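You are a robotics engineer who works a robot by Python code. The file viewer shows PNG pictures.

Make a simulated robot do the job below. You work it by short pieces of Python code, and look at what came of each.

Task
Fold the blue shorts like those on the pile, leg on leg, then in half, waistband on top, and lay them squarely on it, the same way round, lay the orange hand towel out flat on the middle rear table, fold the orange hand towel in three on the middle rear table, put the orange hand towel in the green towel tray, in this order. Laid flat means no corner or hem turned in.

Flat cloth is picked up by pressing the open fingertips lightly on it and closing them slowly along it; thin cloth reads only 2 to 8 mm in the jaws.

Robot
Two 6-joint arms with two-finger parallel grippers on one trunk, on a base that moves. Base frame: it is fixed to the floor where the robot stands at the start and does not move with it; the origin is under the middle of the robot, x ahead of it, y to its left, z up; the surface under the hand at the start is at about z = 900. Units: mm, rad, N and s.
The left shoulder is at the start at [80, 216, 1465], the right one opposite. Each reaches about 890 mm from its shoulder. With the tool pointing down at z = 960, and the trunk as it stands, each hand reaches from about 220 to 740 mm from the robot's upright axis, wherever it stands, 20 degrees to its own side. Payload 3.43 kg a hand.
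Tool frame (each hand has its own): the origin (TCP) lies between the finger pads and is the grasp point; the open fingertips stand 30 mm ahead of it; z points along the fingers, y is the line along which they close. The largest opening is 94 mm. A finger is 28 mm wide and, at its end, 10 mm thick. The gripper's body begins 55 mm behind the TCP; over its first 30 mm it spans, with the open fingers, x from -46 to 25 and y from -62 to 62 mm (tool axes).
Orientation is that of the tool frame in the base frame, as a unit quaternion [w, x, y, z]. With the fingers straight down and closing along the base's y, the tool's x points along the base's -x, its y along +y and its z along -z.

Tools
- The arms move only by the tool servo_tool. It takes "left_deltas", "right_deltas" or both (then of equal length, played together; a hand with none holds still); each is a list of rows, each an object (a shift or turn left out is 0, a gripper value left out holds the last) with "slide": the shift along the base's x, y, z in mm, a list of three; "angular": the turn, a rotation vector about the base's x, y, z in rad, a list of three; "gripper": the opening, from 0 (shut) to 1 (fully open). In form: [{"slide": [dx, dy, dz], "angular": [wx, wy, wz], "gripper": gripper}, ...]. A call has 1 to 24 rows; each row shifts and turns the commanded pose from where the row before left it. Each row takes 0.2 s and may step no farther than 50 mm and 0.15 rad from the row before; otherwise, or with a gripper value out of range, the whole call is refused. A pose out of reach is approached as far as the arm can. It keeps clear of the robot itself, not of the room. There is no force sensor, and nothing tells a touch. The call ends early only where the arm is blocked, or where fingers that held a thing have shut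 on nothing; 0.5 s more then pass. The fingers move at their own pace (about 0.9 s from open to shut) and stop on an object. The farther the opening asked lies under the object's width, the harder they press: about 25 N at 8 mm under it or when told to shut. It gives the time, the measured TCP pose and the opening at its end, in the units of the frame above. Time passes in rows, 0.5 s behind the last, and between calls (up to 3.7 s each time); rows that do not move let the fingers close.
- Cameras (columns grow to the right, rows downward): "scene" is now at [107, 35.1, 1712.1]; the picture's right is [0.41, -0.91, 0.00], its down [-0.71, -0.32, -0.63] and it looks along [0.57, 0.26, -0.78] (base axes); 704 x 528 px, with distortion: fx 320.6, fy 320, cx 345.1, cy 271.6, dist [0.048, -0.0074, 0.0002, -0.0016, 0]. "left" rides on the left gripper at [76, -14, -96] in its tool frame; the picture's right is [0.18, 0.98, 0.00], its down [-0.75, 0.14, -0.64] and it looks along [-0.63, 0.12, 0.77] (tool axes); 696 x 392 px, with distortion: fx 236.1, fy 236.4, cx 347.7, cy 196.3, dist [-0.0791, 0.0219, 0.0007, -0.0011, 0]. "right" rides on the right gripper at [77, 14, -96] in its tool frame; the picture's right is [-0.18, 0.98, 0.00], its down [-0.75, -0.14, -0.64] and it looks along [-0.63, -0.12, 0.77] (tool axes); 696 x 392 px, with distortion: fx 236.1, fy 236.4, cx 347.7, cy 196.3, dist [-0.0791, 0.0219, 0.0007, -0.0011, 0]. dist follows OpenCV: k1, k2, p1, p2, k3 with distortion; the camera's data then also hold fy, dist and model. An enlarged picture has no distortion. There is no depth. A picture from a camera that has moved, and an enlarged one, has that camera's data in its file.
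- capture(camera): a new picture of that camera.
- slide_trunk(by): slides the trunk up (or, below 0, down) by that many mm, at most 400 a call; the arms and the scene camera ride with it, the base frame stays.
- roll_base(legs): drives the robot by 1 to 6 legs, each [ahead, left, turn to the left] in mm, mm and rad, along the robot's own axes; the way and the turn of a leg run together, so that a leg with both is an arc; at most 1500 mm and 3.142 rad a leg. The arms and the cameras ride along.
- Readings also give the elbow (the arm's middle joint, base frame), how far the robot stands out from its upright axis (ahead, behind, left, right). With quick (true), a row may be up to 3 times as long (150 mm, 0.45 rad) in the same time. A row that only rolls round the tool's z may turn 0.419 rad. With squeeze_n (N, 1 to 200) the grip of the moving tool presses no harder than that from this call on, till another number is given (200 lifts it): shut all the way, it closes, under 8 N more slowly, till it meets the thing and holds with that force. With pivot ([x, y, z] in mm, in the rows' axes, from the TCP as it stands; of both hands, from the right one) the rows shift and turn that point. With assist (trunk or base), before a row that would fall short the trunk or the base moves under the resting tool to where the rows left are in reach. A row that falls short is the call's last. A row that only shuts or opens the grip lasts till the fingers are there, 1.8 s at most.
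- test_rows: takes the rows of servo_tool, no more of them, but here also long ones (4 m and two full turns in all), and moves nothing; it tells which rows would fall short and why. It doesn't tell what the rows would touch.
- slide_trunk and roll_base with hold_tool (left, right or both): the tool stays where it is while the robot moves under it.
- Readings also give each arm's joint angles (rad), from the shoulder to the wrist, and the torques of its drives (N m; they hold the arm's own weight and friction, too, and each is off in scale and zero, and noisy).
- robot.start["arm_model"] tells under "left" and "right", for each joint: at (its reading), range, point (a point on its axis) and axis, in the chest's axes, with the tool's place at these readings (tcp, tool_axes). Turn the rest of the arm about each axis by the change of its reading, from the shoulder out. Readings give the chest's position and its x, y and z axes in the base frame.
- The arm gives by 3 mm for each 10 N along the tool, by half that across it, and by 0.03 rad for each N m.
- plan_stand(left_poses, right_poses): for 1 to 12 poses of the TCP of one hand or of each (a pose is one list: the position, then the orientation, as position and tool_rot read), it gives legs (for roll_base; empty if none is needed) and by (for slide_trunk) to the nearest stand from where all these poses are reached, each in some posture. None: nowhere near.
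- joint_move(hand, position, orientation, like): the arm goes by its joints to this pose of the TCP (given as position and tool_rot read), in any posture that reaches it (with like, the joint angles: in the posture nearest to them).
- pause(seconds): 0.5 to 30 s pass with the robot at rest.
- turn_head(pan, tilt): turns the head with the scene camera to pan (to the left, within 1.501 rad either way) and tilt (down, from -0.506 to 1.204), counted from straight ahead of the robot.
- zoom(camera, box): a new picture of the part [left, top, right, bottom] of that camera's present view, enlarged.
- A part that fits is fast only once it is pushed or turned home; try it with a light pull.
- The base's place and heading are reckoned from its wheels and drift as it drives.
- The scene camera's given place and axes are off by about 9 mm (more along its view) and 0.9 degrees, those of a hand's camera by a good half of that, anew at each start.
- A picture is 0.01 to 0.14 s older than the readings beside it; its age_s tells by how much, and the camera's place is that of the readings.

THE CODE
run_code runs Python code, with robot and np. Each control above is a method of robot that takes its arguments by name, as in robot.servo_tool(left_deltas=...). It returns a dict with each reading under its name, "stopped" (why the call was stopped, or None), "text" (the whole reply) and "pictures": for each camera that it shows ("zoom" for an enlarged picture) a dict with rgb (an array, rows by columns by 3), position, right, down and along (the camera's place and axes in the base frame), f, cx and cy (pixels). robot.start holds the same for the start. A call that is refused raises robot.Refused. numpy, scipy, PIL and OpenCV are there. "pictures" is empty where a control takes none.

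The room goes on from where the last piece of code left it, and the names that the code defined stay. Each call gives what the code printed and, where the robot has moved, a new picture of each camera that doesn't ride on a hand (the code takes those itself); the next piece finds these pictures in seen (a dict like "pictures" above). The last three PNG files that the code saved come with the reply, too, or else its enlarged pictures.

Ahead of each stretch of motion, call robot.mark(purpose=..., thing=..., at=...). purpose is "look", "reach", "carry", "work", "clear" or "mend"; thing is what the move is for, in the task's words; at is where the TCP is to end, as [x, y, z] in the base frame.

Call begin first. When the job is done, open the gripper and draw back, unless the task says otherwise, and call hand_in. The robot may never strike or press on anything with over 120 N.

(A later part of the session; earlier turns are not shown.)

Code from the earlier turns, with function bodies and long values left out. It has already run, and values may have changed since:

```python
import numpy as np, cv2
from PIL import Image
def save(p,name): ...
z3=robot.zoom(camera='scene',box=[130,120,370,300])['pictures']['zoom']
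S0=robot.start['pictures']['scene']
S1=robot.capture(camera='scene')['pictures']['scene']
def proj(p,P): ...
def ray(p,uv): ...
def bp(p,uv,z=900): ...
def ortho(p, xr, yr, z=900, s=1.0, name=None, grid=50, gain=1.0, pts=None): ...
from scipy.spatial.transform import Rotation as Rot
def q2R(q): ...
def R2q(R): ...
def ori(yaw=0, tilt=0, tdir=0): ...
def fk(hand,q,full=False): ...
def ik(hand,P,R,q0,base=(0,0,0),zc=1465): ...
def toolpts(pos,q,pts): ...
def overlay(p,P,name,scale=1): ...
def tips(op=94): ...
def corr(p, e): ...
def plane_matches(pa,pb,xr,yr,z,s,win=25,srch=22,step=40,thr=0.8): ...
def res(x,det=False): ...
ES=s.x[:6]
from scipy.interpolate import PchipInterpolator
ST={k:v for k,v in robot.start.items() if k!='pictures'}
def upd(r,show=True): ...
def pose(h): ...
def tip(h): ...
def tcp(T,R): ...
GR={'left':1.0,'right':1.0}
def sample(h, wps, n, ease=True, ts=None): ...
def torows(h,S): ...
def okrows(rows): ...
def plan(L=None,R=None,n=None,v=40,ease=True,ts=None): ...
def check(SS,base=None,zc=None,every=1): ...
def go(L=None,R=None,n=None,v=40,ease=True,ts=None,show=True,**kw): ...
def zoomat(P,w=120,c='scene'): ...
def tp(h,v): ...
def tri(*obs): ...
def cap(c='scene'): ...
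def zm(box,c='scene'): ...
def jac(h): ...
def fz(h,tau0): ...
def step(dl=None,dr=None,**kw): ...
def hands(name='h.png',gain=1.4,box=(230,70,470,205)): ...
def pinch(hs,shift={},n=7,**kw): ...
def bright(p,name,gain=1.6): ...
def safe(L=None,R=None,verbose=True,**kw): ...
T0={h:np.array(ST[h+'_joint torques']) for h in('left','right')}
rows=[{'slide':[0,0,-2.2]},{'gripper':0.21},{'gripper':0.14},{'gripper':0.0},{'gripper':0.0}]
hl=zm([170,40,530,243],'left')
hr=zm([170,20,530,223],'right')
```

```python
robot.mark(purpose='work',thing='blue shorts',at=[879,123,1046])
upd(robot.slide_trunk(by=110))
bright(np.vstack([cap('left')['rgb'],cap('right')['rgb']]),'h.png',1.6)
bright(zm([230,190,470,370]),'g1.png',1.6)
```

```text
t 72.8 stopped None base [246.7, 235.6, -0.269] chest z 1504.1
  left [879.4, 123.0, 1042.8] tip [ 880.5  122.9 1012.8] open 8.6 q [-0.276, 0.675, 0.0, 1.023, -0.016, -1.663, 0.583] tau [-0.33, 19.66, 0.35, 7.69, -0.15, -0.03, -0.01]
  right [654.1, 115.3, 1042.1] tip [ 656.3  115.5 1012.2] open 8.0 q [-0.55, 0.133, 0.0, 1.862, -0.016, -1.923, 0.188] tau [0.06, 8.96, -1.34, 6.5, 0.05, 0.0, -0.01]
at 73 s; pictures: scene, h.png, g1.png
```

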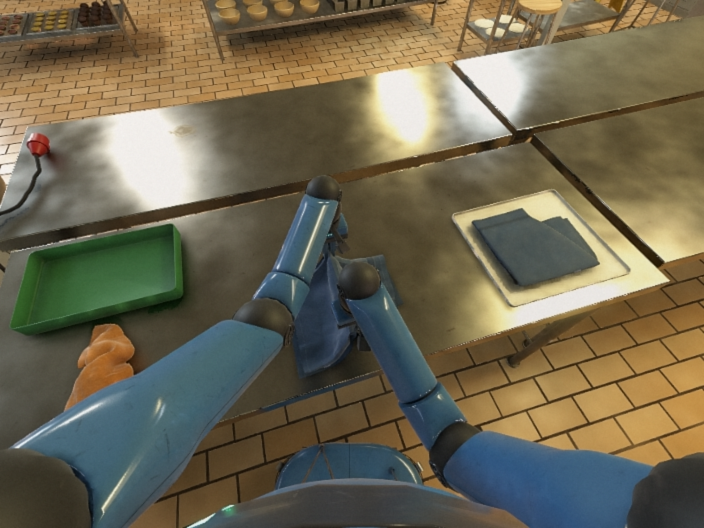

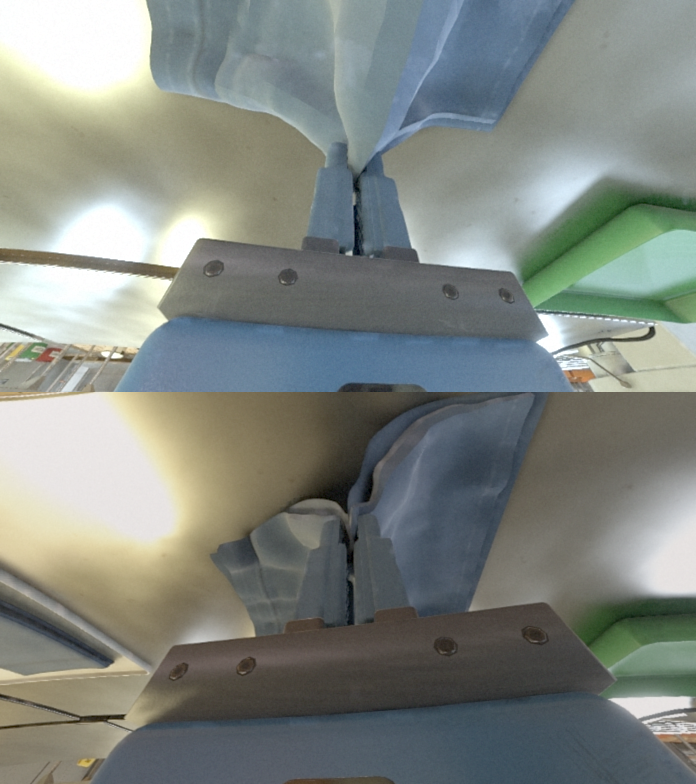

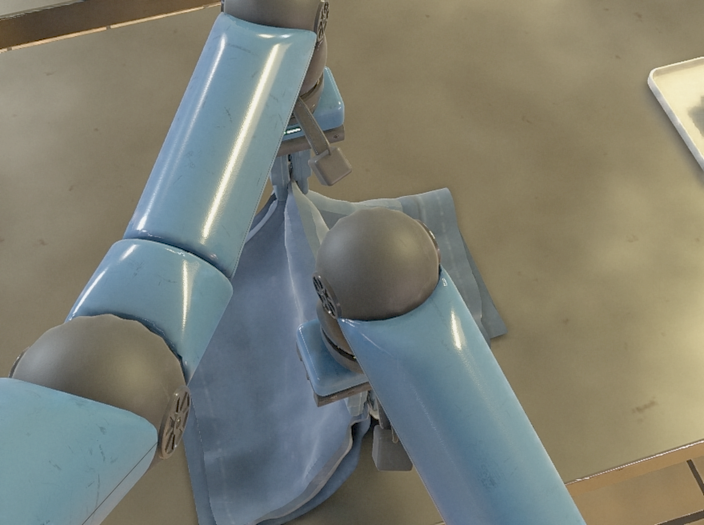

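```python
def pairpath(keys,n,ease=True):
    # keys: list of (u, centre xyz, yaw change deg, roll about the pair's axis deg, change of half distance)
    TL,TR=tip('left'),tip('right'); C0=(TL+TR)/2; a0=(TL-TR)/np.linalg.norm(TL-TR); hd=np.linalg.norm(TL-TR)/2
    U=np.r_[0,[k[0] for k in keys]]; V=np.array([[*C0,0,0,0]]+[[*k[1],k[2],k[3],k[4] if len(k)>4 else 0] for k in keys])
    u=np.arange(1,n+1)/n
    if ease: u=0.55*u+0.45*(0.5-0.5*np.cos(np.pi*u))
    V=PchipInterpolator(U,V)(np.clip(u,0,1)); SS={'left':[],'right':[]}
    for v in V:
        Q=Rot.from_rotvec([0,0,np.radians(v[3])])*Rot.from_rotvec(-a0*np.radians(v[4]))
        for h,s in(('left',1),('right',-1)):
            R=Q*pose(h)[1]; T=v[:3]+Q.apply(a0*s*(hd+v[5])); SS[h].append((tcp(T,R),R,GR[h]))
    return {h+'_deltas':torows(h,SS[h]) for h in SS},SS
def runrows(out,SS,show=True,**kw):
    assert all(okrows(x) for x in out.values()),'rows too long'
    t=robot.test_rows(**{k:x[:24] for k,x in out.items()})['text']
    if 'would fall short' in t: raise RuntimeError(t)
    N=len(next(iter(out.values())))
    for i in range(0,N,24):
        r=upd(robot.servo_tool(**{k:x[i:i+24] for k,x in out.items()},**kw),False)
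        if r.get('stopped'): break
    for h,S in SS.items(): GR[h]=S[-1][2]
    return upd(r,show)
keys=[(0.3,[812,105,1090],14,2),(0.65,[860,85,1165],42,10),(1,[880,62,1205],73,20)]
out,SS=pairpath(keys,15); check(SS); print([okrows(x) for x in out.values()]); print(robot.test_rows(**out)['text'])
print(SS['left'][-1][1].as_matrix().round(2))
```

```text
left 15 rows; worst 0.0 qmin [-0.27  0.65  0.    1.03 -0.12 -1.97  0.6 ] qmax [-0.15  0.81  0.    1.66  0.04 -1.69  1.74] elbow low [ 600.  305. 1238.]
right 15 rows; worst 30.5 qmin [-0.53  0.15  0.    1.67 -0.09 -2.01 -1.46] qmax [-0.17  0.64  0.    1.91  0.02 -1.95  0.15] elbow low [ 354.   30. 1152.]
[True, True]
right hand would fall short: row 3, 4, 5, 6, 7, 8 (row 3: joint 5 at its end (1 is at the shoulder); short by 10.0 mm and 0.017 rad; another posture of the arm reaches the last pose; with assist the robot looks for a place from which the rows are in reach)
[[-0.25 -0.91  0.34]
 [-0.97  0.24 -0.06]
 [-0.03 -0.35 -0.94]]
at 73 s; pictures: scene
```

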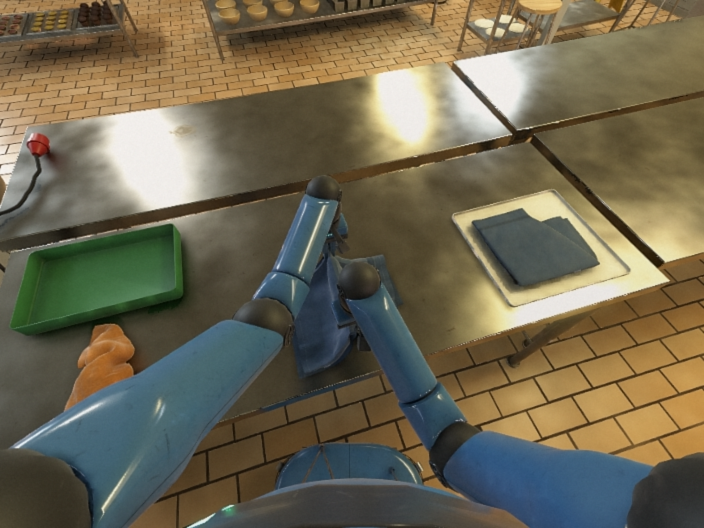

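```python
for keys in ([(0.25,[850,125,1065],10,0),(0.6,[900,115,1140],38,8),(1,[885,62,1205],73,24)],
             [(0.25,[845,135,1060],12,0),(0.6,[895,130,1135],42,10),(1,[885,65,1205],73,24)]):
    out,SS=pairpath(keys,16); check(SS); print([okrows(x) for x in out.values()]); print(robot.test_rows(**out)['text'])
```

```text
left 16 rows; worst 0.0 qmin [-0.26  0.62  0.    0.66 -0.14 -1.91  0.58] qmax [-0.09  0.98  0.    1.71  0.04 -1.59  1.74] elbow low [ 592.  309. 1230.]
right 16 rows; worst 4.8 qmin [-0.54  0.17  0.    1.57 -0.1  -2.01 -1.46] qmax [-0.18  0.62  0.    1.83  0.01 -1.9   0.16] elbow low [ 362.   33. 1154.]
[True, True]
right hand would fall short: row 7 (row 7: joint 5 at its end (1 is at the shoulder); short by 19.0 mm and 0.07 rad; another posture of the arm reaches the last pose; with assist the robot looks for a place from which the rows are in reach)
left 16 rows; worst 0.0 qmin [-0.26  0.61  0.    0.78 -0.13 -1.91  0.58] qmax [-0.06  0.91  0.    1.71  0.05 -1.63  1.73] elbow low [ 592.  311. 1229.]
right 16 rows; worst 0.6 qmin [-0.54  0.17  0.    1.58 -0.11 -2.01 -1.46] qmax [-0.18  0.61  0.    1.83  0.01 -1.9   0.16] elbow low [ 361.   33. 1153.]
[True, True]
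every row is in reach
at 73 s; pictures: scene
```

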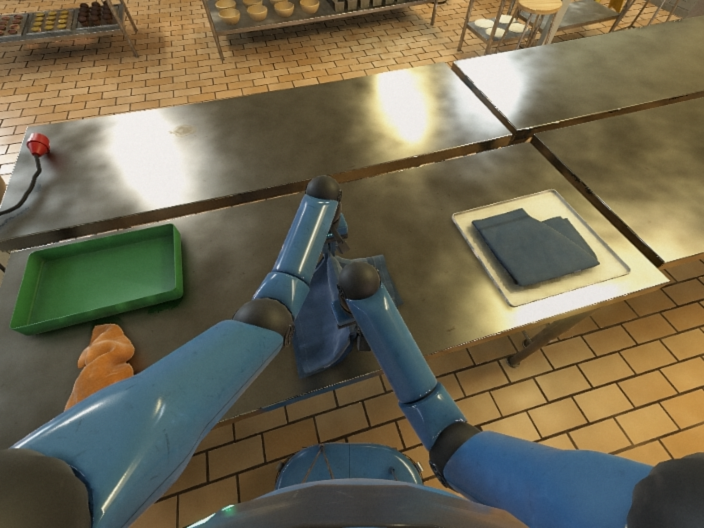

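```python
keys=[(0.25,[847,137,1058],12,0),(0.6,[897,132,1131],43,11),(1,[885,65,1205],73,24)]
out,SS=pairpath(keys,16)
robot.mark(purpose='carry',thing='blue shorts',at=[903,176,1232])
runrows(out,SS)
bright(np.vstack([cap('left')['rgb'],cap('right')['rgb']]),'h.png',1.6)
bright(zm([230,120,470,300]),'g1.png',1.6)
```

```text
t 77.4 stopped None base [246.7, 235.6, -0.269] chest z 1504.1
  left [901.8, 174.7, 1233.7] tip [ 914.   172.6 1206.4] open 8.0 q [-0.218, 0.614, 0.0, 1.712, -0.138, -1.915, 1.733] tau [-0.11, 17.56, 0.34, 6.7, -0.35, 0.57, 0.06]
  right [842.3, -43.1, 1232.6] tip [ 854.5  -44.1 1205.2] open 7.4 q [-0.185, 0.613, 0.0, 1.714, 0.002, -1.904, -1.463] tau [-0.08, 15.1, -1.55, 6.19, -0.05, 0.47, 0.0]
at 78 s; pictures: scene, h.png, g1.png
```

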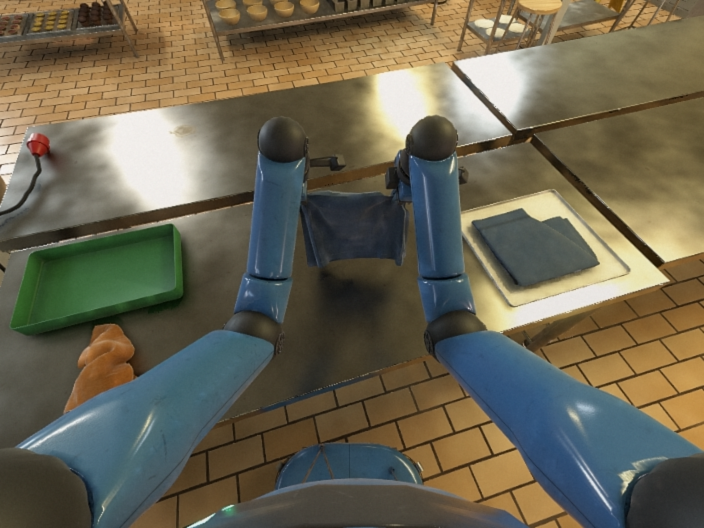

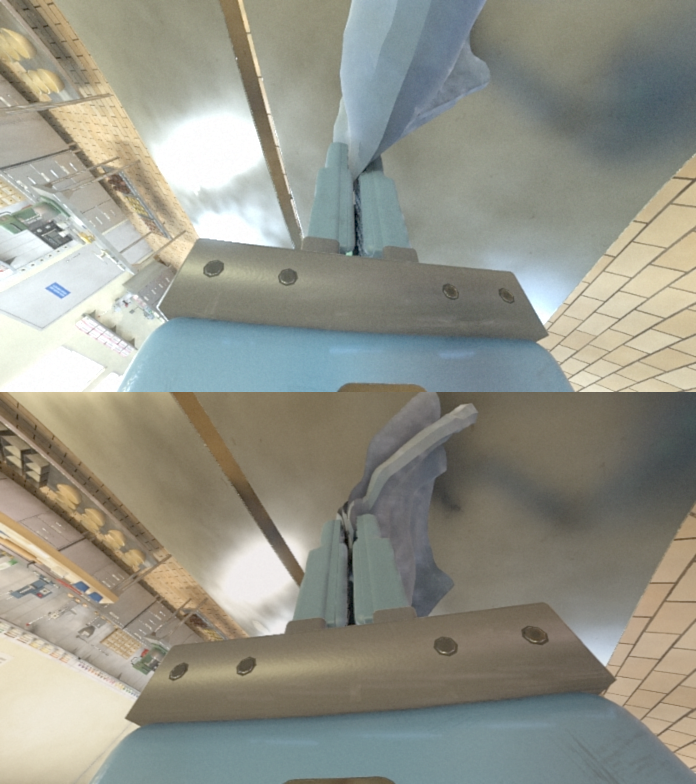

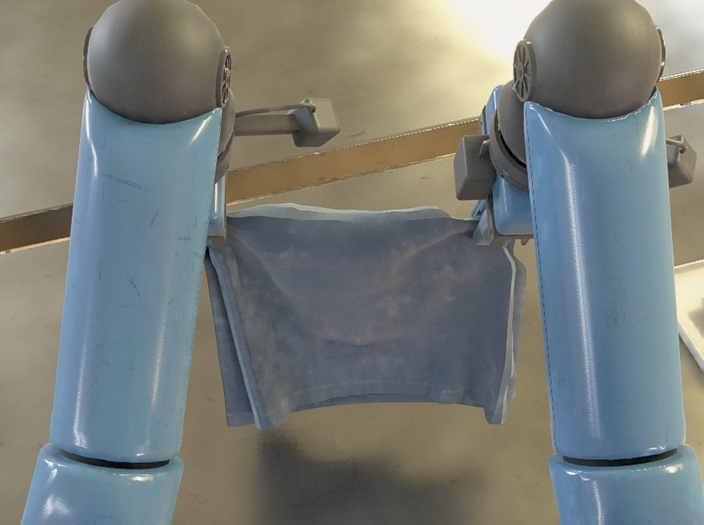

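```python
print('table leg',bp(corr(S1,ES),(402,374),0))
def leg_to(x,y,th):
    b=ST['robot x, y, heading']; d=th-b[2]; a=b[2]+d/2; D=np.array([x-b[0],y-b[1]])
    v=np.array([[np.cos(a),np.sin(a)],[-np.sin(a),np.cos(a)]])@D/np.sinc(d/2/np.pi)
    return [float(v[0]),float(v[1]),float(d)]
robot.mark(purpose='carry',thing='blue shorts',at=[945,-405,1232])
lg=leg_to(290,-535,0.026); print(lg)
upd(robot.roll_base(legs=[lg]))
S5=cap(); zp=zm([230,130,480,350]); bright(zp,'g1.png',1.5)
ortho(zp,(560,1060),(-800,-300),z=930,s=1.7,name='o1.png',gain=1.4)
bright(np.vstack([cap('left')['rgb'],cap('right')['rgb']]),'h.png',1.4)
```

```text
table leg [[ 648.71384517 -787.49205595    0.        ]]
[136.87427269380592, -762.432690048421, 0.29500000000000004]
t 83.2 stopped None base [286.5, -533.3, 0.003] chest z 1504.1
  left [934.8, -411.5, 1233.6] tip [ 947.2 -410.2 1206.3] open 8.0 q [-0.218, 0.616, 0.0, 1.71, -0.138, -1.915, 1.731] tau [-0.07, 18.05, 0.43, 6.48, -0.43, 0.54, 0.08]
  right [937.4, -637.0, 1232.7] tip [ 949.5 -634.6 1205.4] open 7.0 q [-0.185, 0.614, 0.0, 1.712, 0.002, -1.904, -1.463] tau [0.41, 15.05, -1.48, 6.2, 0.06, 0.46, -0.04]
at 84 s; pictures: scene, g1.png, o1.png, h.png
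```

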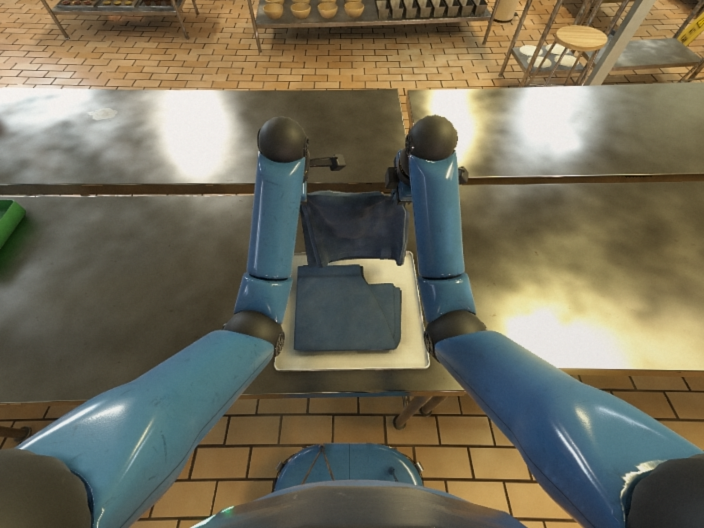

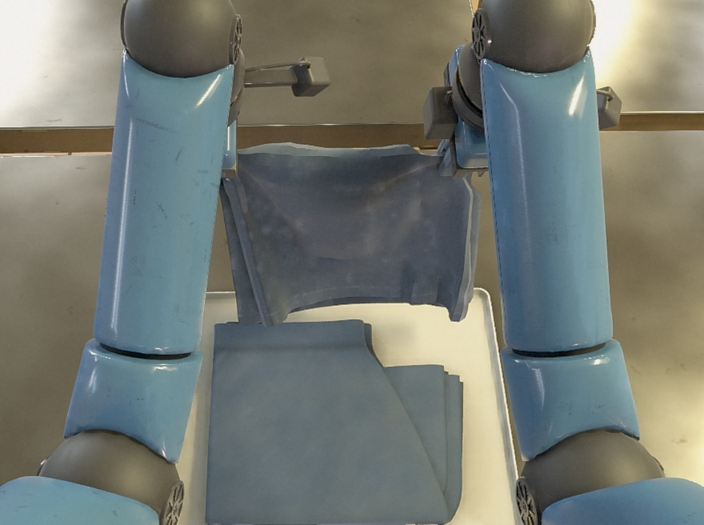

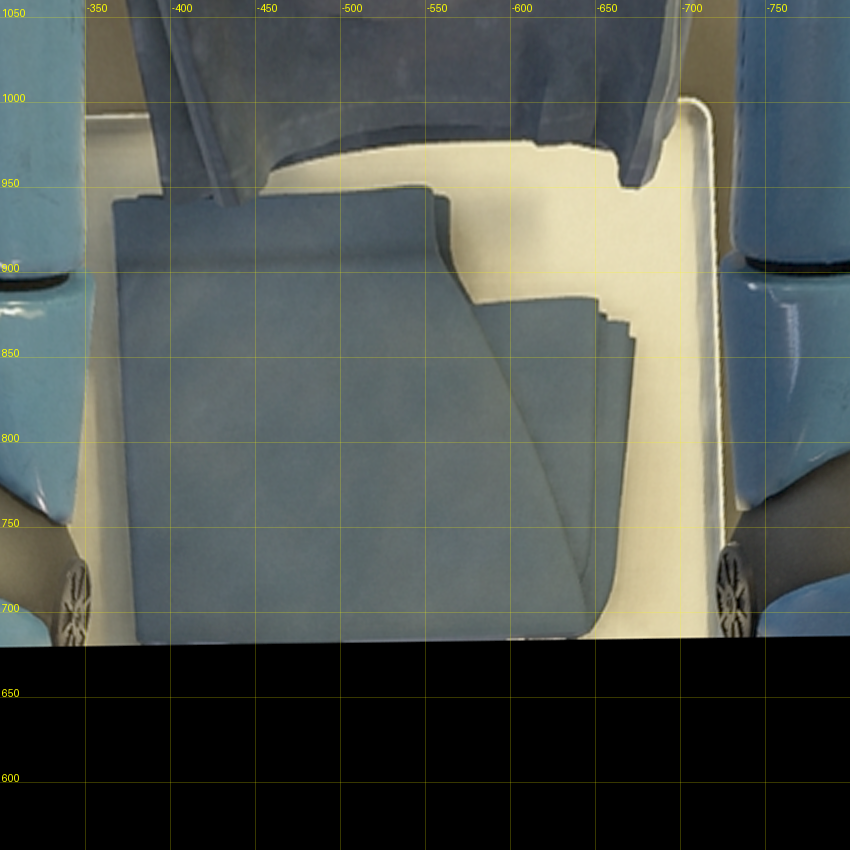

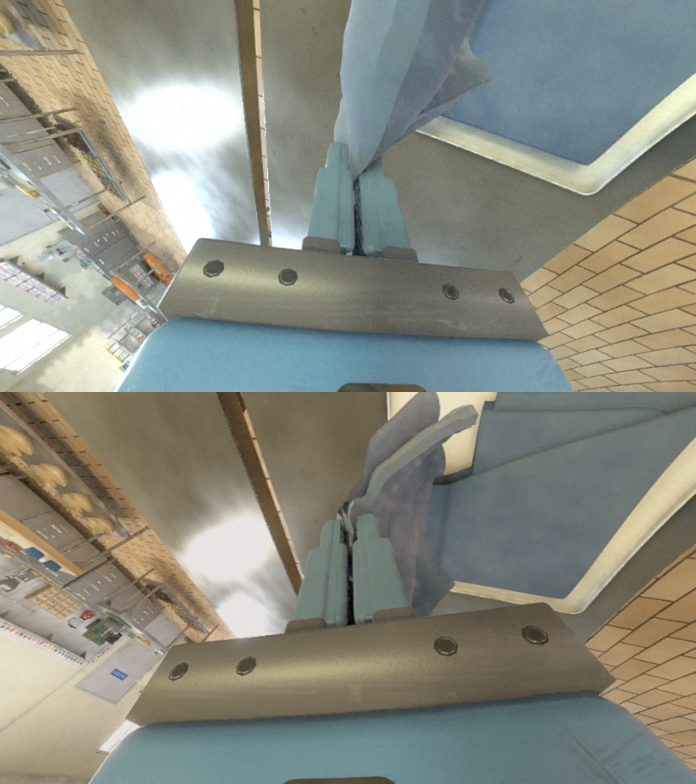

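```python
zs=zm([275,240,435,360]); hl=zm([420,20,680,200],'left'); hr=zm([380,0,680,230],'right')
bright(zs,'g1.png',1.5); bright(hl,'g2.png',1.1); bright(hr,'g3.png',1.4)
```

```text
at 85 s; pictures: g1.png, g2.png, g3.png
```

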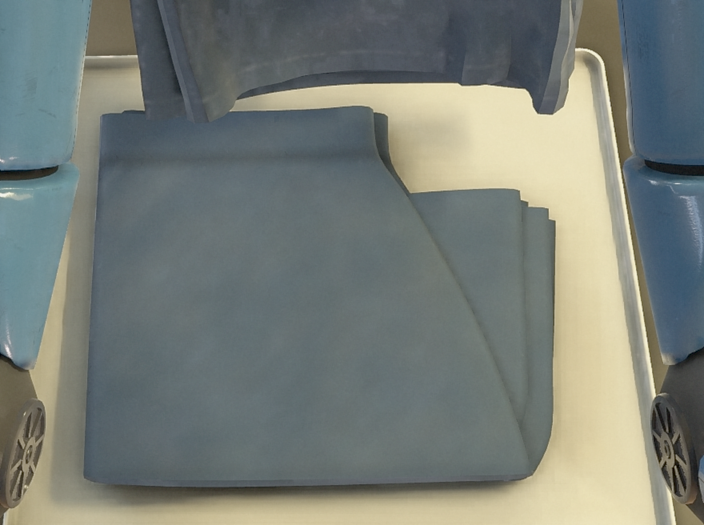

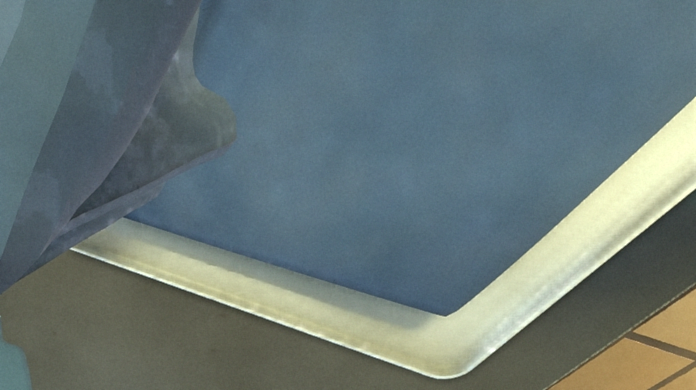

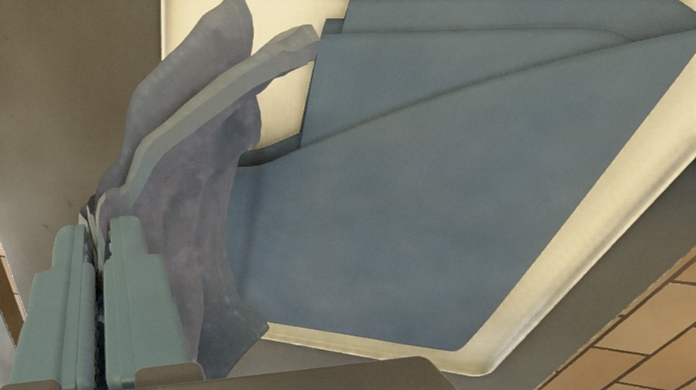

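```python
print('near-left',tri((zs,(84,477)),(hl,(449,316)),(hr,(459,351))))
print('leg corner',tri((zs,(520,190)),(hr,(323,35))))
print('hem right',tri((zs,(545,113)),(hr,(316,33))))
print('hem left',tri((zs,(205,122)),(hl,(235,135))),tri((zs,(147,120)),(hr,(268,330))))
print(bp(zs,[(84,477),(528,474),(101,114),(371,107)],930).round())
```

```text
near-left (array([ 685.1, -379.8,  928.2]), [1.8, 0.5, 2.0])
leg corner (array([ 888.1, -653.2,  924.5]), [1.4, 1.4])
hem right (array([ 895.6, -662.9, 1004.6]), [1.9, 1.9])
hem left (array([ 874.4, -451.1, 1024.5]), [1.4, 1.4]) (array([ 879.6, -417.3, 1005. ]), [9.3, 9.3])
[[ 683. -382.  930.]
 [ 688. -646.  930.]
 [ 942. -367.  930.]
 [ 950. -554.  930.]]
at 85 s; pictures: none, as the robot has not moved
```

```python
keys=[(0.24,[1045,-501,1168],1.4,4,1.5),(0.38,[1010,-502,1128],1.4,8,1.5),(0.62,[890,-506,1060],1.4,18,1.5),(0.83,[785,-510,996],1.4,27,1.5),(1,[728,-512,964],1.4,31,1.5)]
out,SS=pairpath(keys,20); check(SS,every=2)
robot.mark(purpose='carry',thing='blue shorts',at=[703,-400,981])
runrows(out,SS)
zs=zm([250,220,460,378]); bright(zs,'g1.png',1.5)
ortho(zs,(560,1060),(-800,-300),z=938,s=1.7,name='o1.png',gain=1.4)
bright(np.vstack([cap('left')['rgb'],cap('right')['rgb']]),'h.png',1.4)
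```

```text
left 20 rows; worst 0.0 qmin [-0.53 -0.44  0.    1.32 -0.75 -1.86  1.73] qmax [-0.15  0.75  0.    1.97 -0.12 -0.77  2.51] elbow low [ 385. -323. 1141.]
right 20 rows; worst 0.0 qmin [-0.51 -0.42  0.    1.24 -0.54 -1.84 -1.49] qmax [-0.19  0.79  0.    1.94  0.01 -0.65 -0.89] elbow low [ 397. -739. 1141.]
t 89.0 stopped None base [286.5, -533.1, 0.003] chest z 1504.1
  left [699.1, -399.6, 982.0] tip [ 723.7 -397.6  965. ] open 7.7 q [-0.539, -0.438, 0.0, 1.93, -0.745, -0.773, 2.512] tau [0.17, 1.29, 0.38, 7.91, -0.58, 0.34, -0.01]
  right [706.4, -627.6, 981.2] tip [ 730.7 -624.4  963.9] open 6.7 q [-0.504, -0.426, 0.0, 1.925, -0.534, -0.646, -0.906] tau [-0.24, 1.3, -1.3, 6.66, -0.43, 0.49, 0.05]
at 89 s; pictures: scene, g1.png, o1.png, h.png
```

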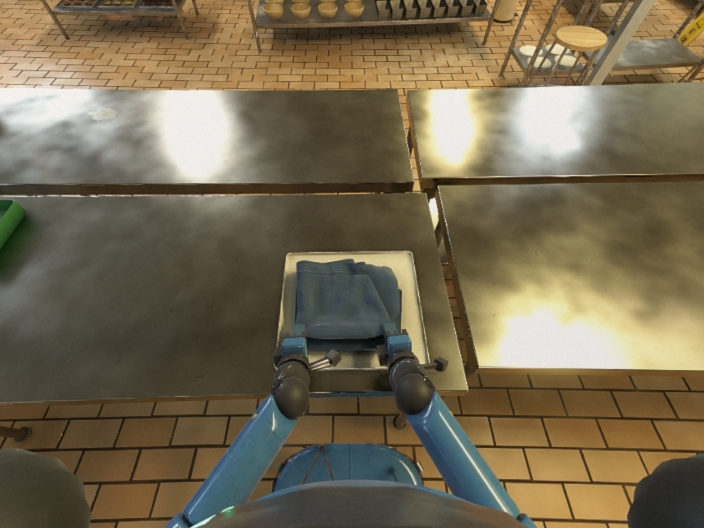

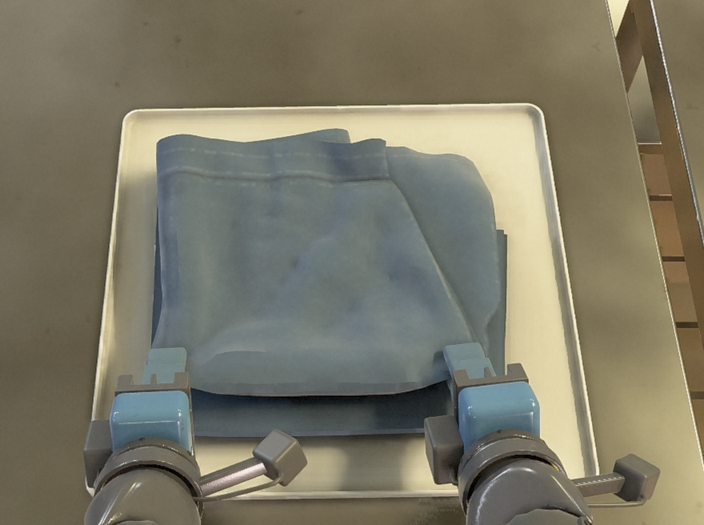

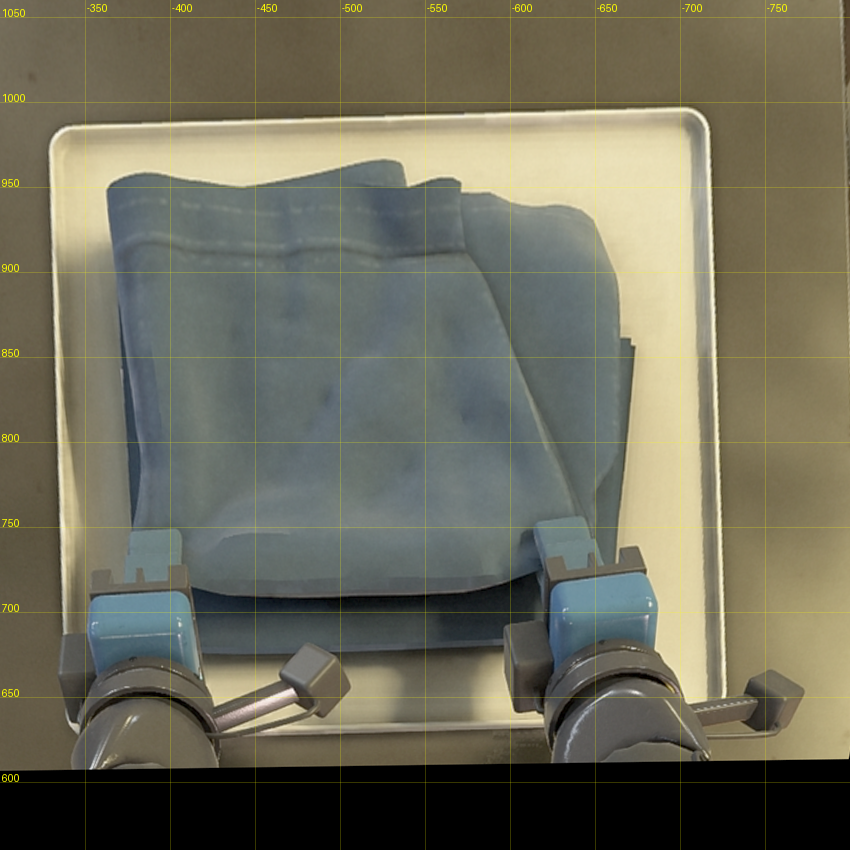

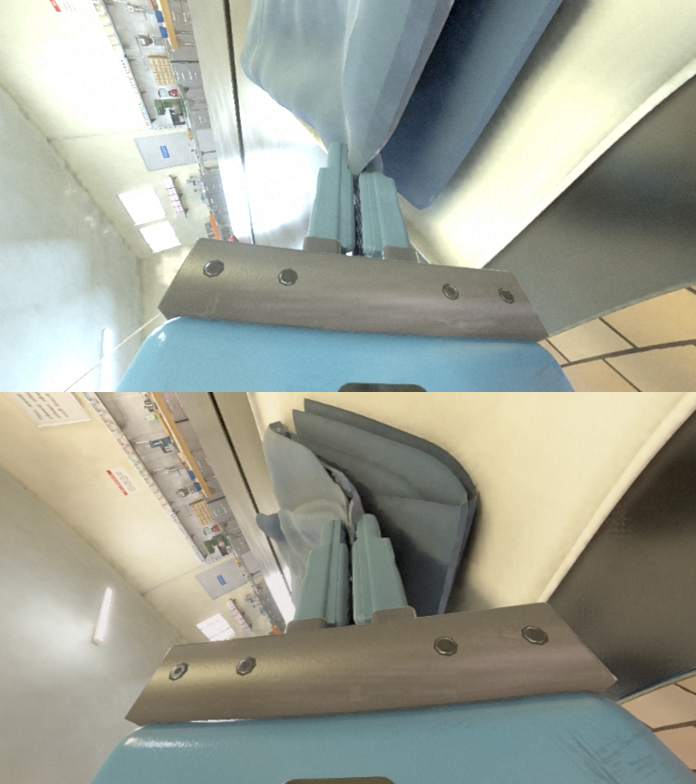

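```python
robot.mark(purpose='carry',thing='blue shorts',at=[688,-400,971])
rows=[{'slide':[-6,0,-5]},{'slide':[-6,0,-5]},{'gripper':0.3}]
upd(robot.servo_tool(left_deltas=rows,right_deltas=rows),False); GR['left']=GR['right']=0.3
robot.mark(purpose='clear',thing='blue shorts',at=[610,-385,1030])
TL,TR=tip('left'),tip('right')
safe([(TL+[-50,0,3],None),(TL+[-75,15,60],None)],[(TR+[-50,0,3],None),(TR+[-75,-15,60],None)],n=7,verbose=False)
zs=zm([270,235,440,363]); bright(zs,'g1.png',1.5)
ortho(zs,(560,1060),(-800,-300),z=938,s=1.7,name='o1.png',gain=1.4)
bright(np.vstack([cap('left')['rgb'],cap('right')['rgb']]),'h.png',1.4)
```

```text
t 92.8 stopped None base [286.5, -533.2, 0.003] chest z 1504.1
  left [611.7, -384.8, 1031.7] tip [ 636.3 -382.8 1014.6] open 27.8 q [-0.817, -0.684, 0.0, 2.21, -0.864, -0.997, 2.726] tau [-0.84, -3.16, 0.37, 7.31, -0.88, 0.28, 0.06]
  right [620.0, -642.6, 1031.2] tip [ 644.3 -639.4 1013.9] open 27.8 q [-0.749, -0.672, 0.0, 2.208, -0.714, -0.822, -0.644] tau [-0.4, -2.3, -1.55, 7.29, -0.58, 0.4, 0.04]
at 93 s; pictures: scene, g1.png, o1.png, h.png
```

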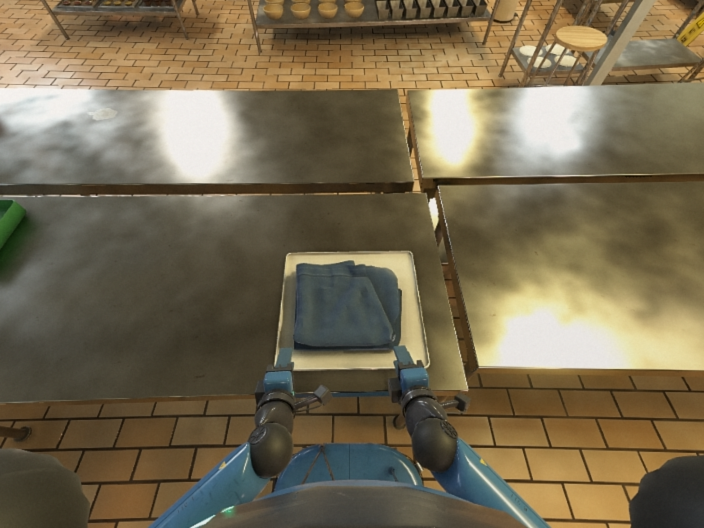

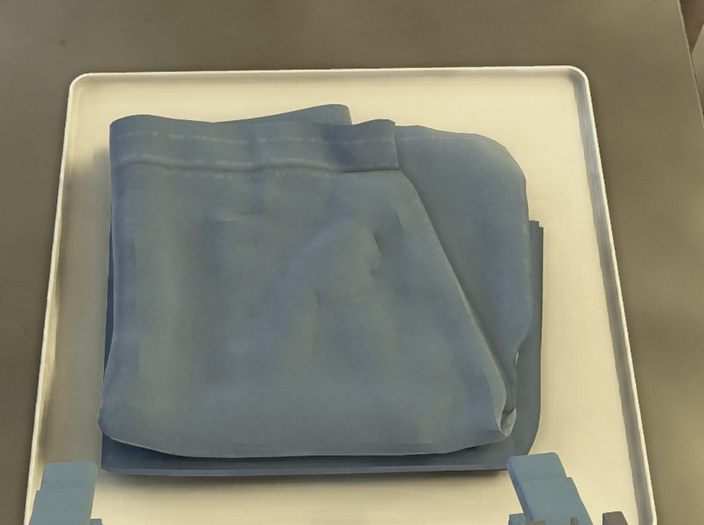

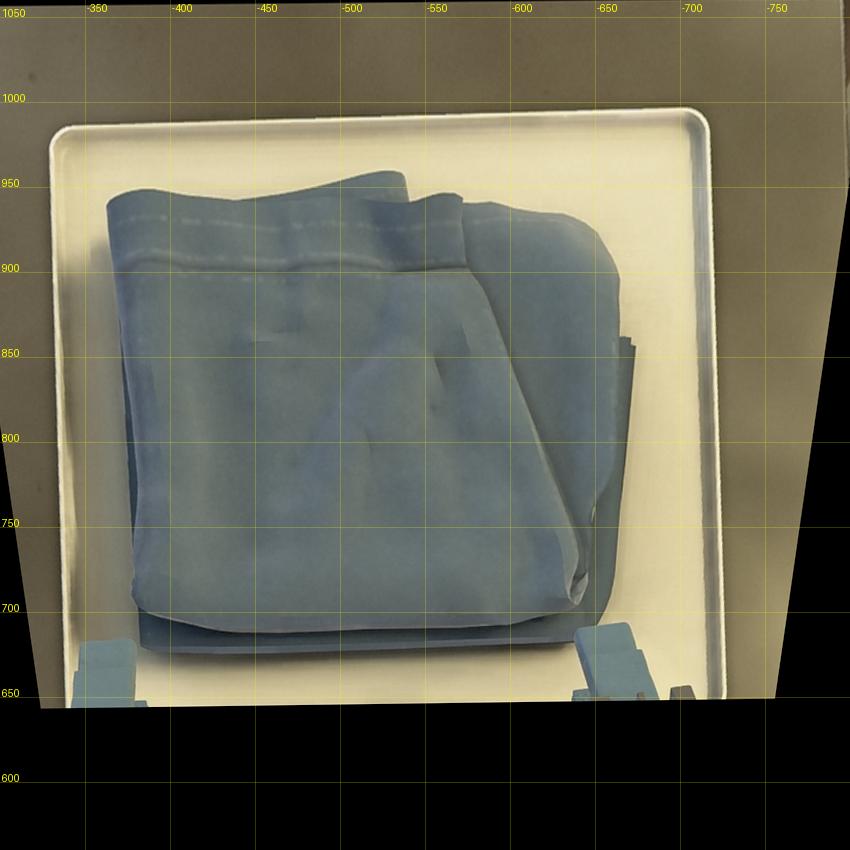

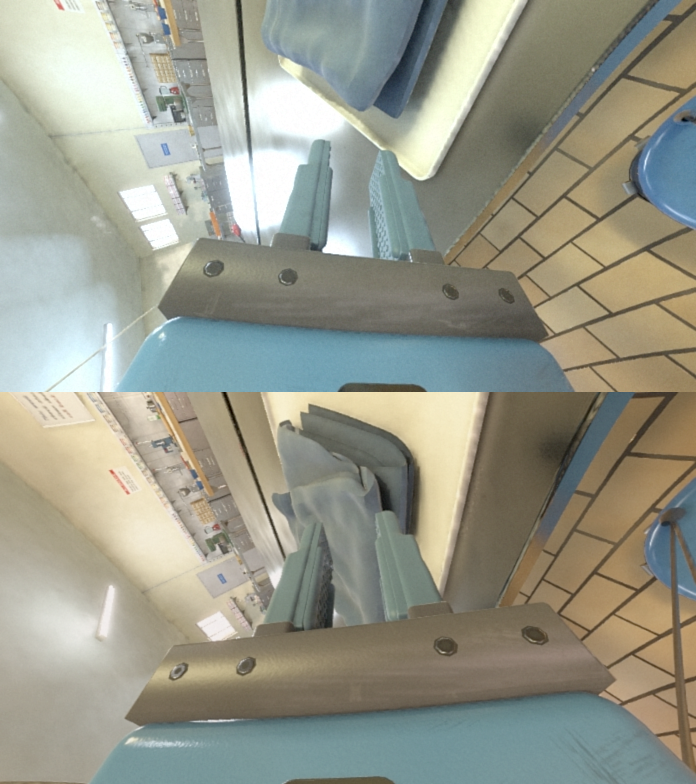

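```python
z_a=zm([335,248,415,308]); bright(z_a,'g1.png',1.6)
hr=zm([240,0,440,140],'right'); bright(hr,'g2.png',1.7)
hl=zm([240,0,480,135],'left'); bright(hl,'g3.png',1.3)
```

```text
at 93 s; pictures: g1.png, g2.png, g3.png
```

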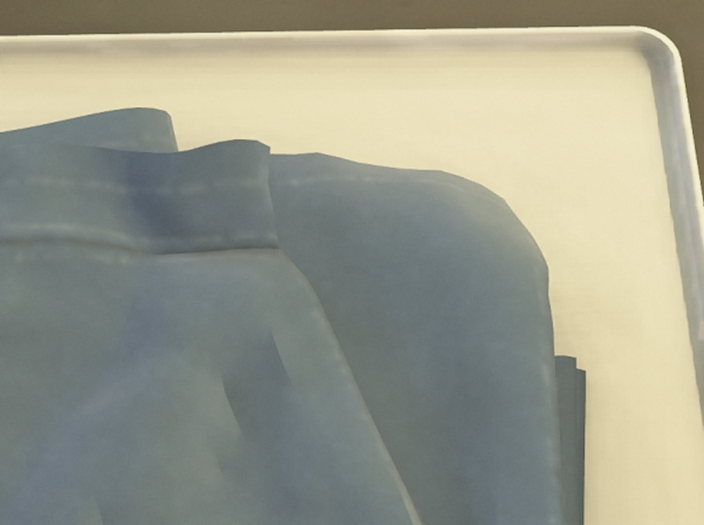

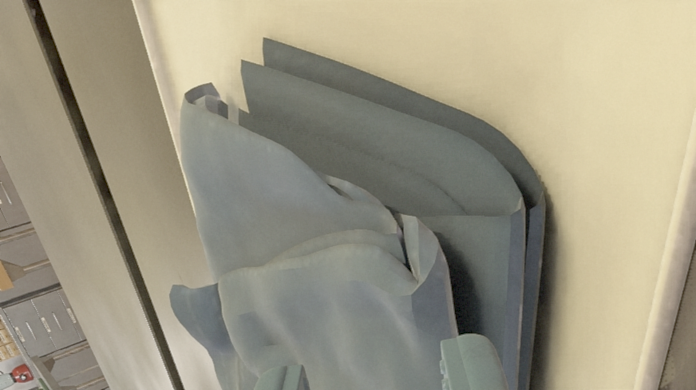

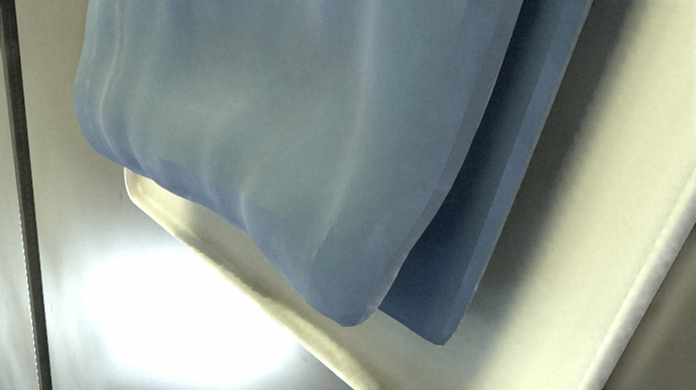

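```python
print(ST['stands out'],ST['left_elbow'],ST['right_elbow'])
print(bp(corr(S0,ES),[(150,215),(135,250),(110,300),(60,300)],800).round(), bp(corr(S0,ES),[(160,342),(130,320),(190,290)],0).round())
robot.mark(purpose='reach',thing='orange hand towel',at=[530,690,1030])
lg=leg_to(205,540,0.026); print(lg)
upd(robot.roll_base(legs=[lg]))
S6=cap(); zt=zoomat([750,740,920],170); bright(zt,'g1.png',1.2)
ortho(zt,(560,940),(560,920),z=915,s=2.4,name='o1.png',gain=1.2)
```

```text
[370.0, 400.0, 440.0, 430.0] [226.0, -170.0, 1200.0] [224.0, -881.0, 1197.9]
[[ 718. 1236.  800.]
 [ 545. 1134.  800.]
 [ 342. 1027.  800.]
 [ 276. 1173.  800.]] [[ 447. 1388.    0.]
 [ 484. 1659.   -0.]
 [ 805. 1493.    0.]]
[-65.93203099651151, 1074.292569458775, 0.023]
t 99.5 stopped None base [206.5, 509.5, 0.011] chest z 1504.1
  left [531.3, 658.9, 1031.3] tip [ 555.9  661.  1014.2] open 27.8 q [-0.817, -0.684, 0.0, 2.208, -0.866, -0.997, 2.73] tau [-0.32, -2.69, 0.39, 7.61, -0.81, 0.36, 0.02]
  right [541.8, 401.2, 1031.0] tip [ 566.1  404.5 1013.8] open 27.8 q [-0.749, -0.672, 0.0, 2.206, -0.716, -0.82, -0.642] tau [0.24, -2.01, -1.42, 6.76, -0.5, 0.47, 0.0]
at 100 s; pictures: scene, g1.png, o1.png
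```

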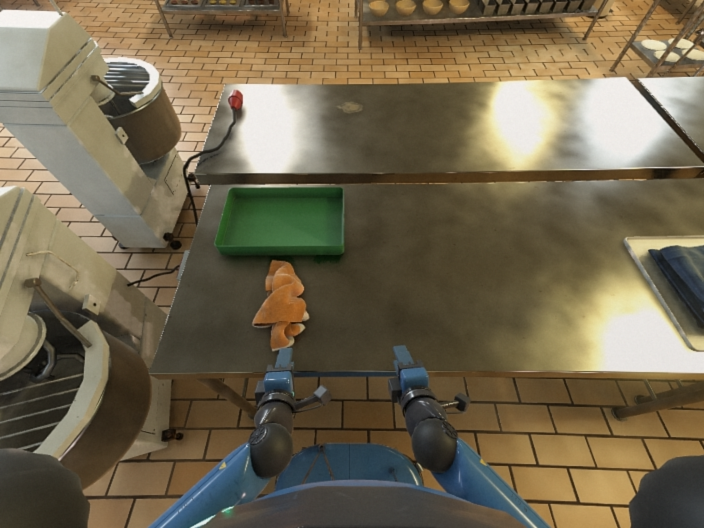

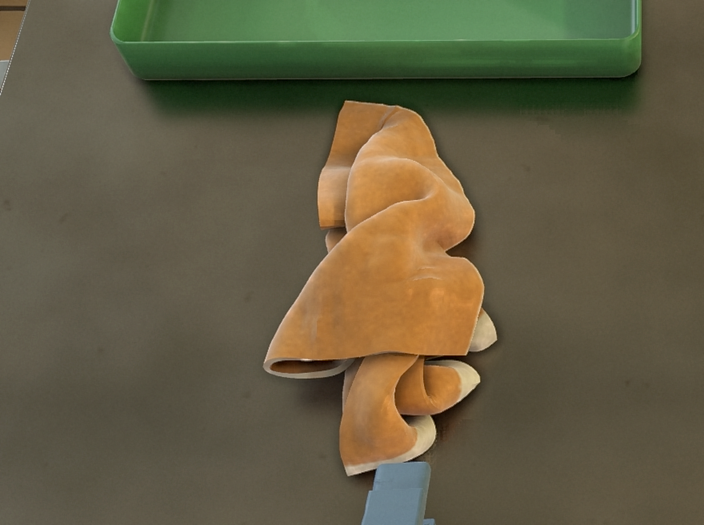

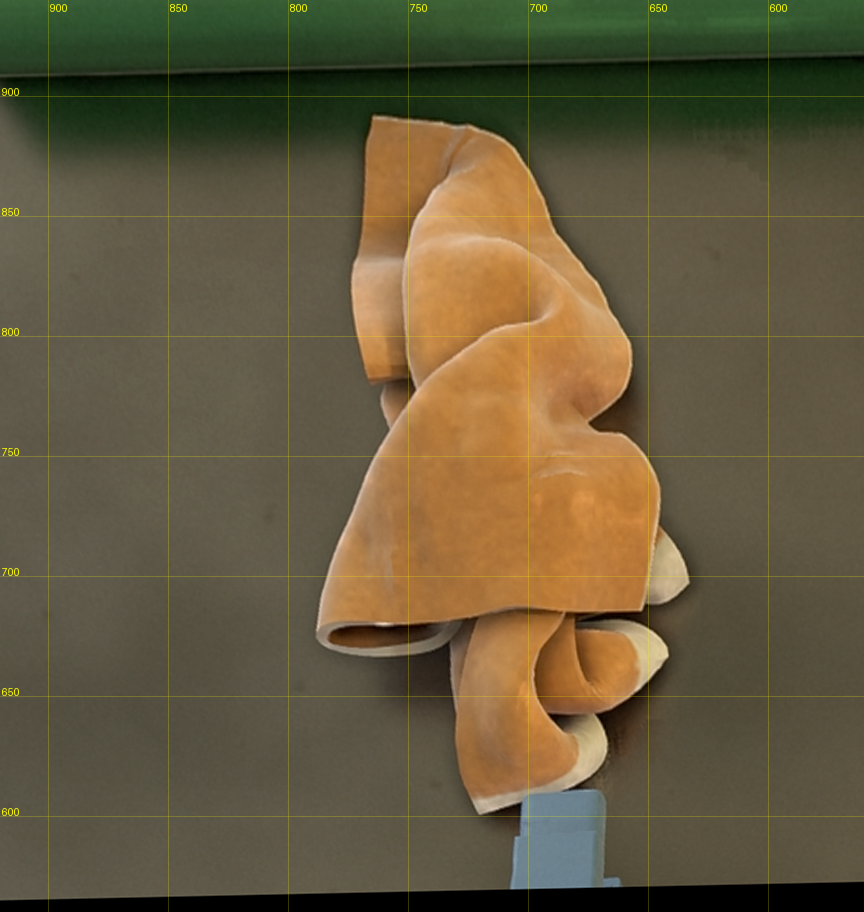

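```python
za=zm([245,295,325,355]); bright(za,'g1.png',1.3)
zb=zm([245,255,325,315]); bright(zb,'g2.png',1.3)
bright(np.vstack([cap('left')['rgb'],cap('right')['rgb']]),'h.png',1.2)
```

```text
at 100 s; pictures: g1.png, g2.png, h.png
```

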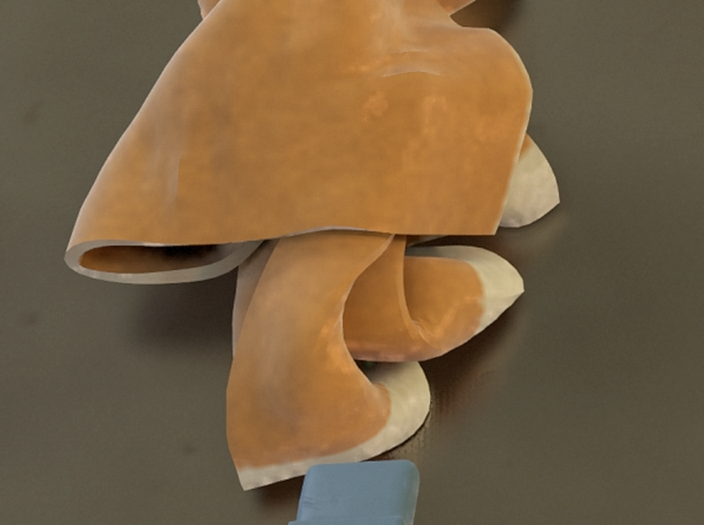

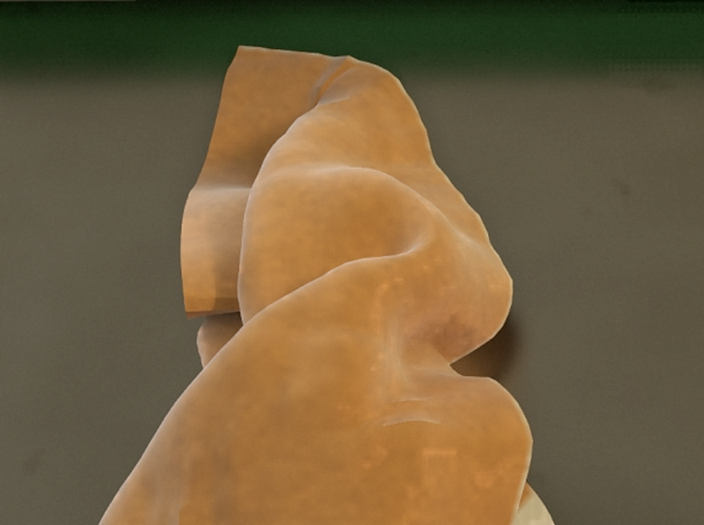

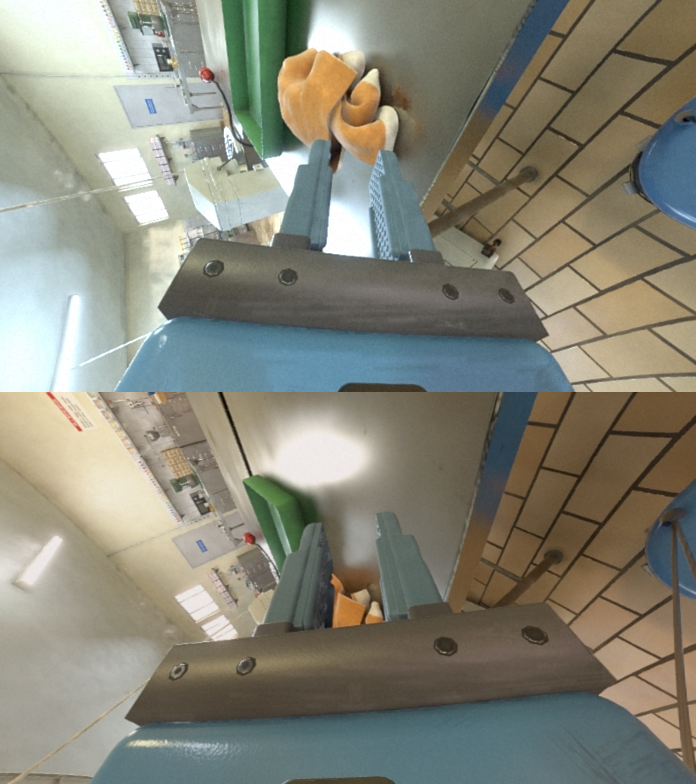

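```python
hl=zm([250,35,430,175],'left'); bright(np.rot90(hl['rgb'],-1),'g1.png',1.0)
hr=zm([310,165,400,240],'right'); bright(np.rot90(hr['rgb'],-1),'g2.png',1.2)
Image.fromarray(z3['rgb'][215:415,230:430]).resize((800,800),Image.BICUBIC).save('g3.png')
```

```text
at 100 s; pictures: g1.png, g2.png, g3.png
```

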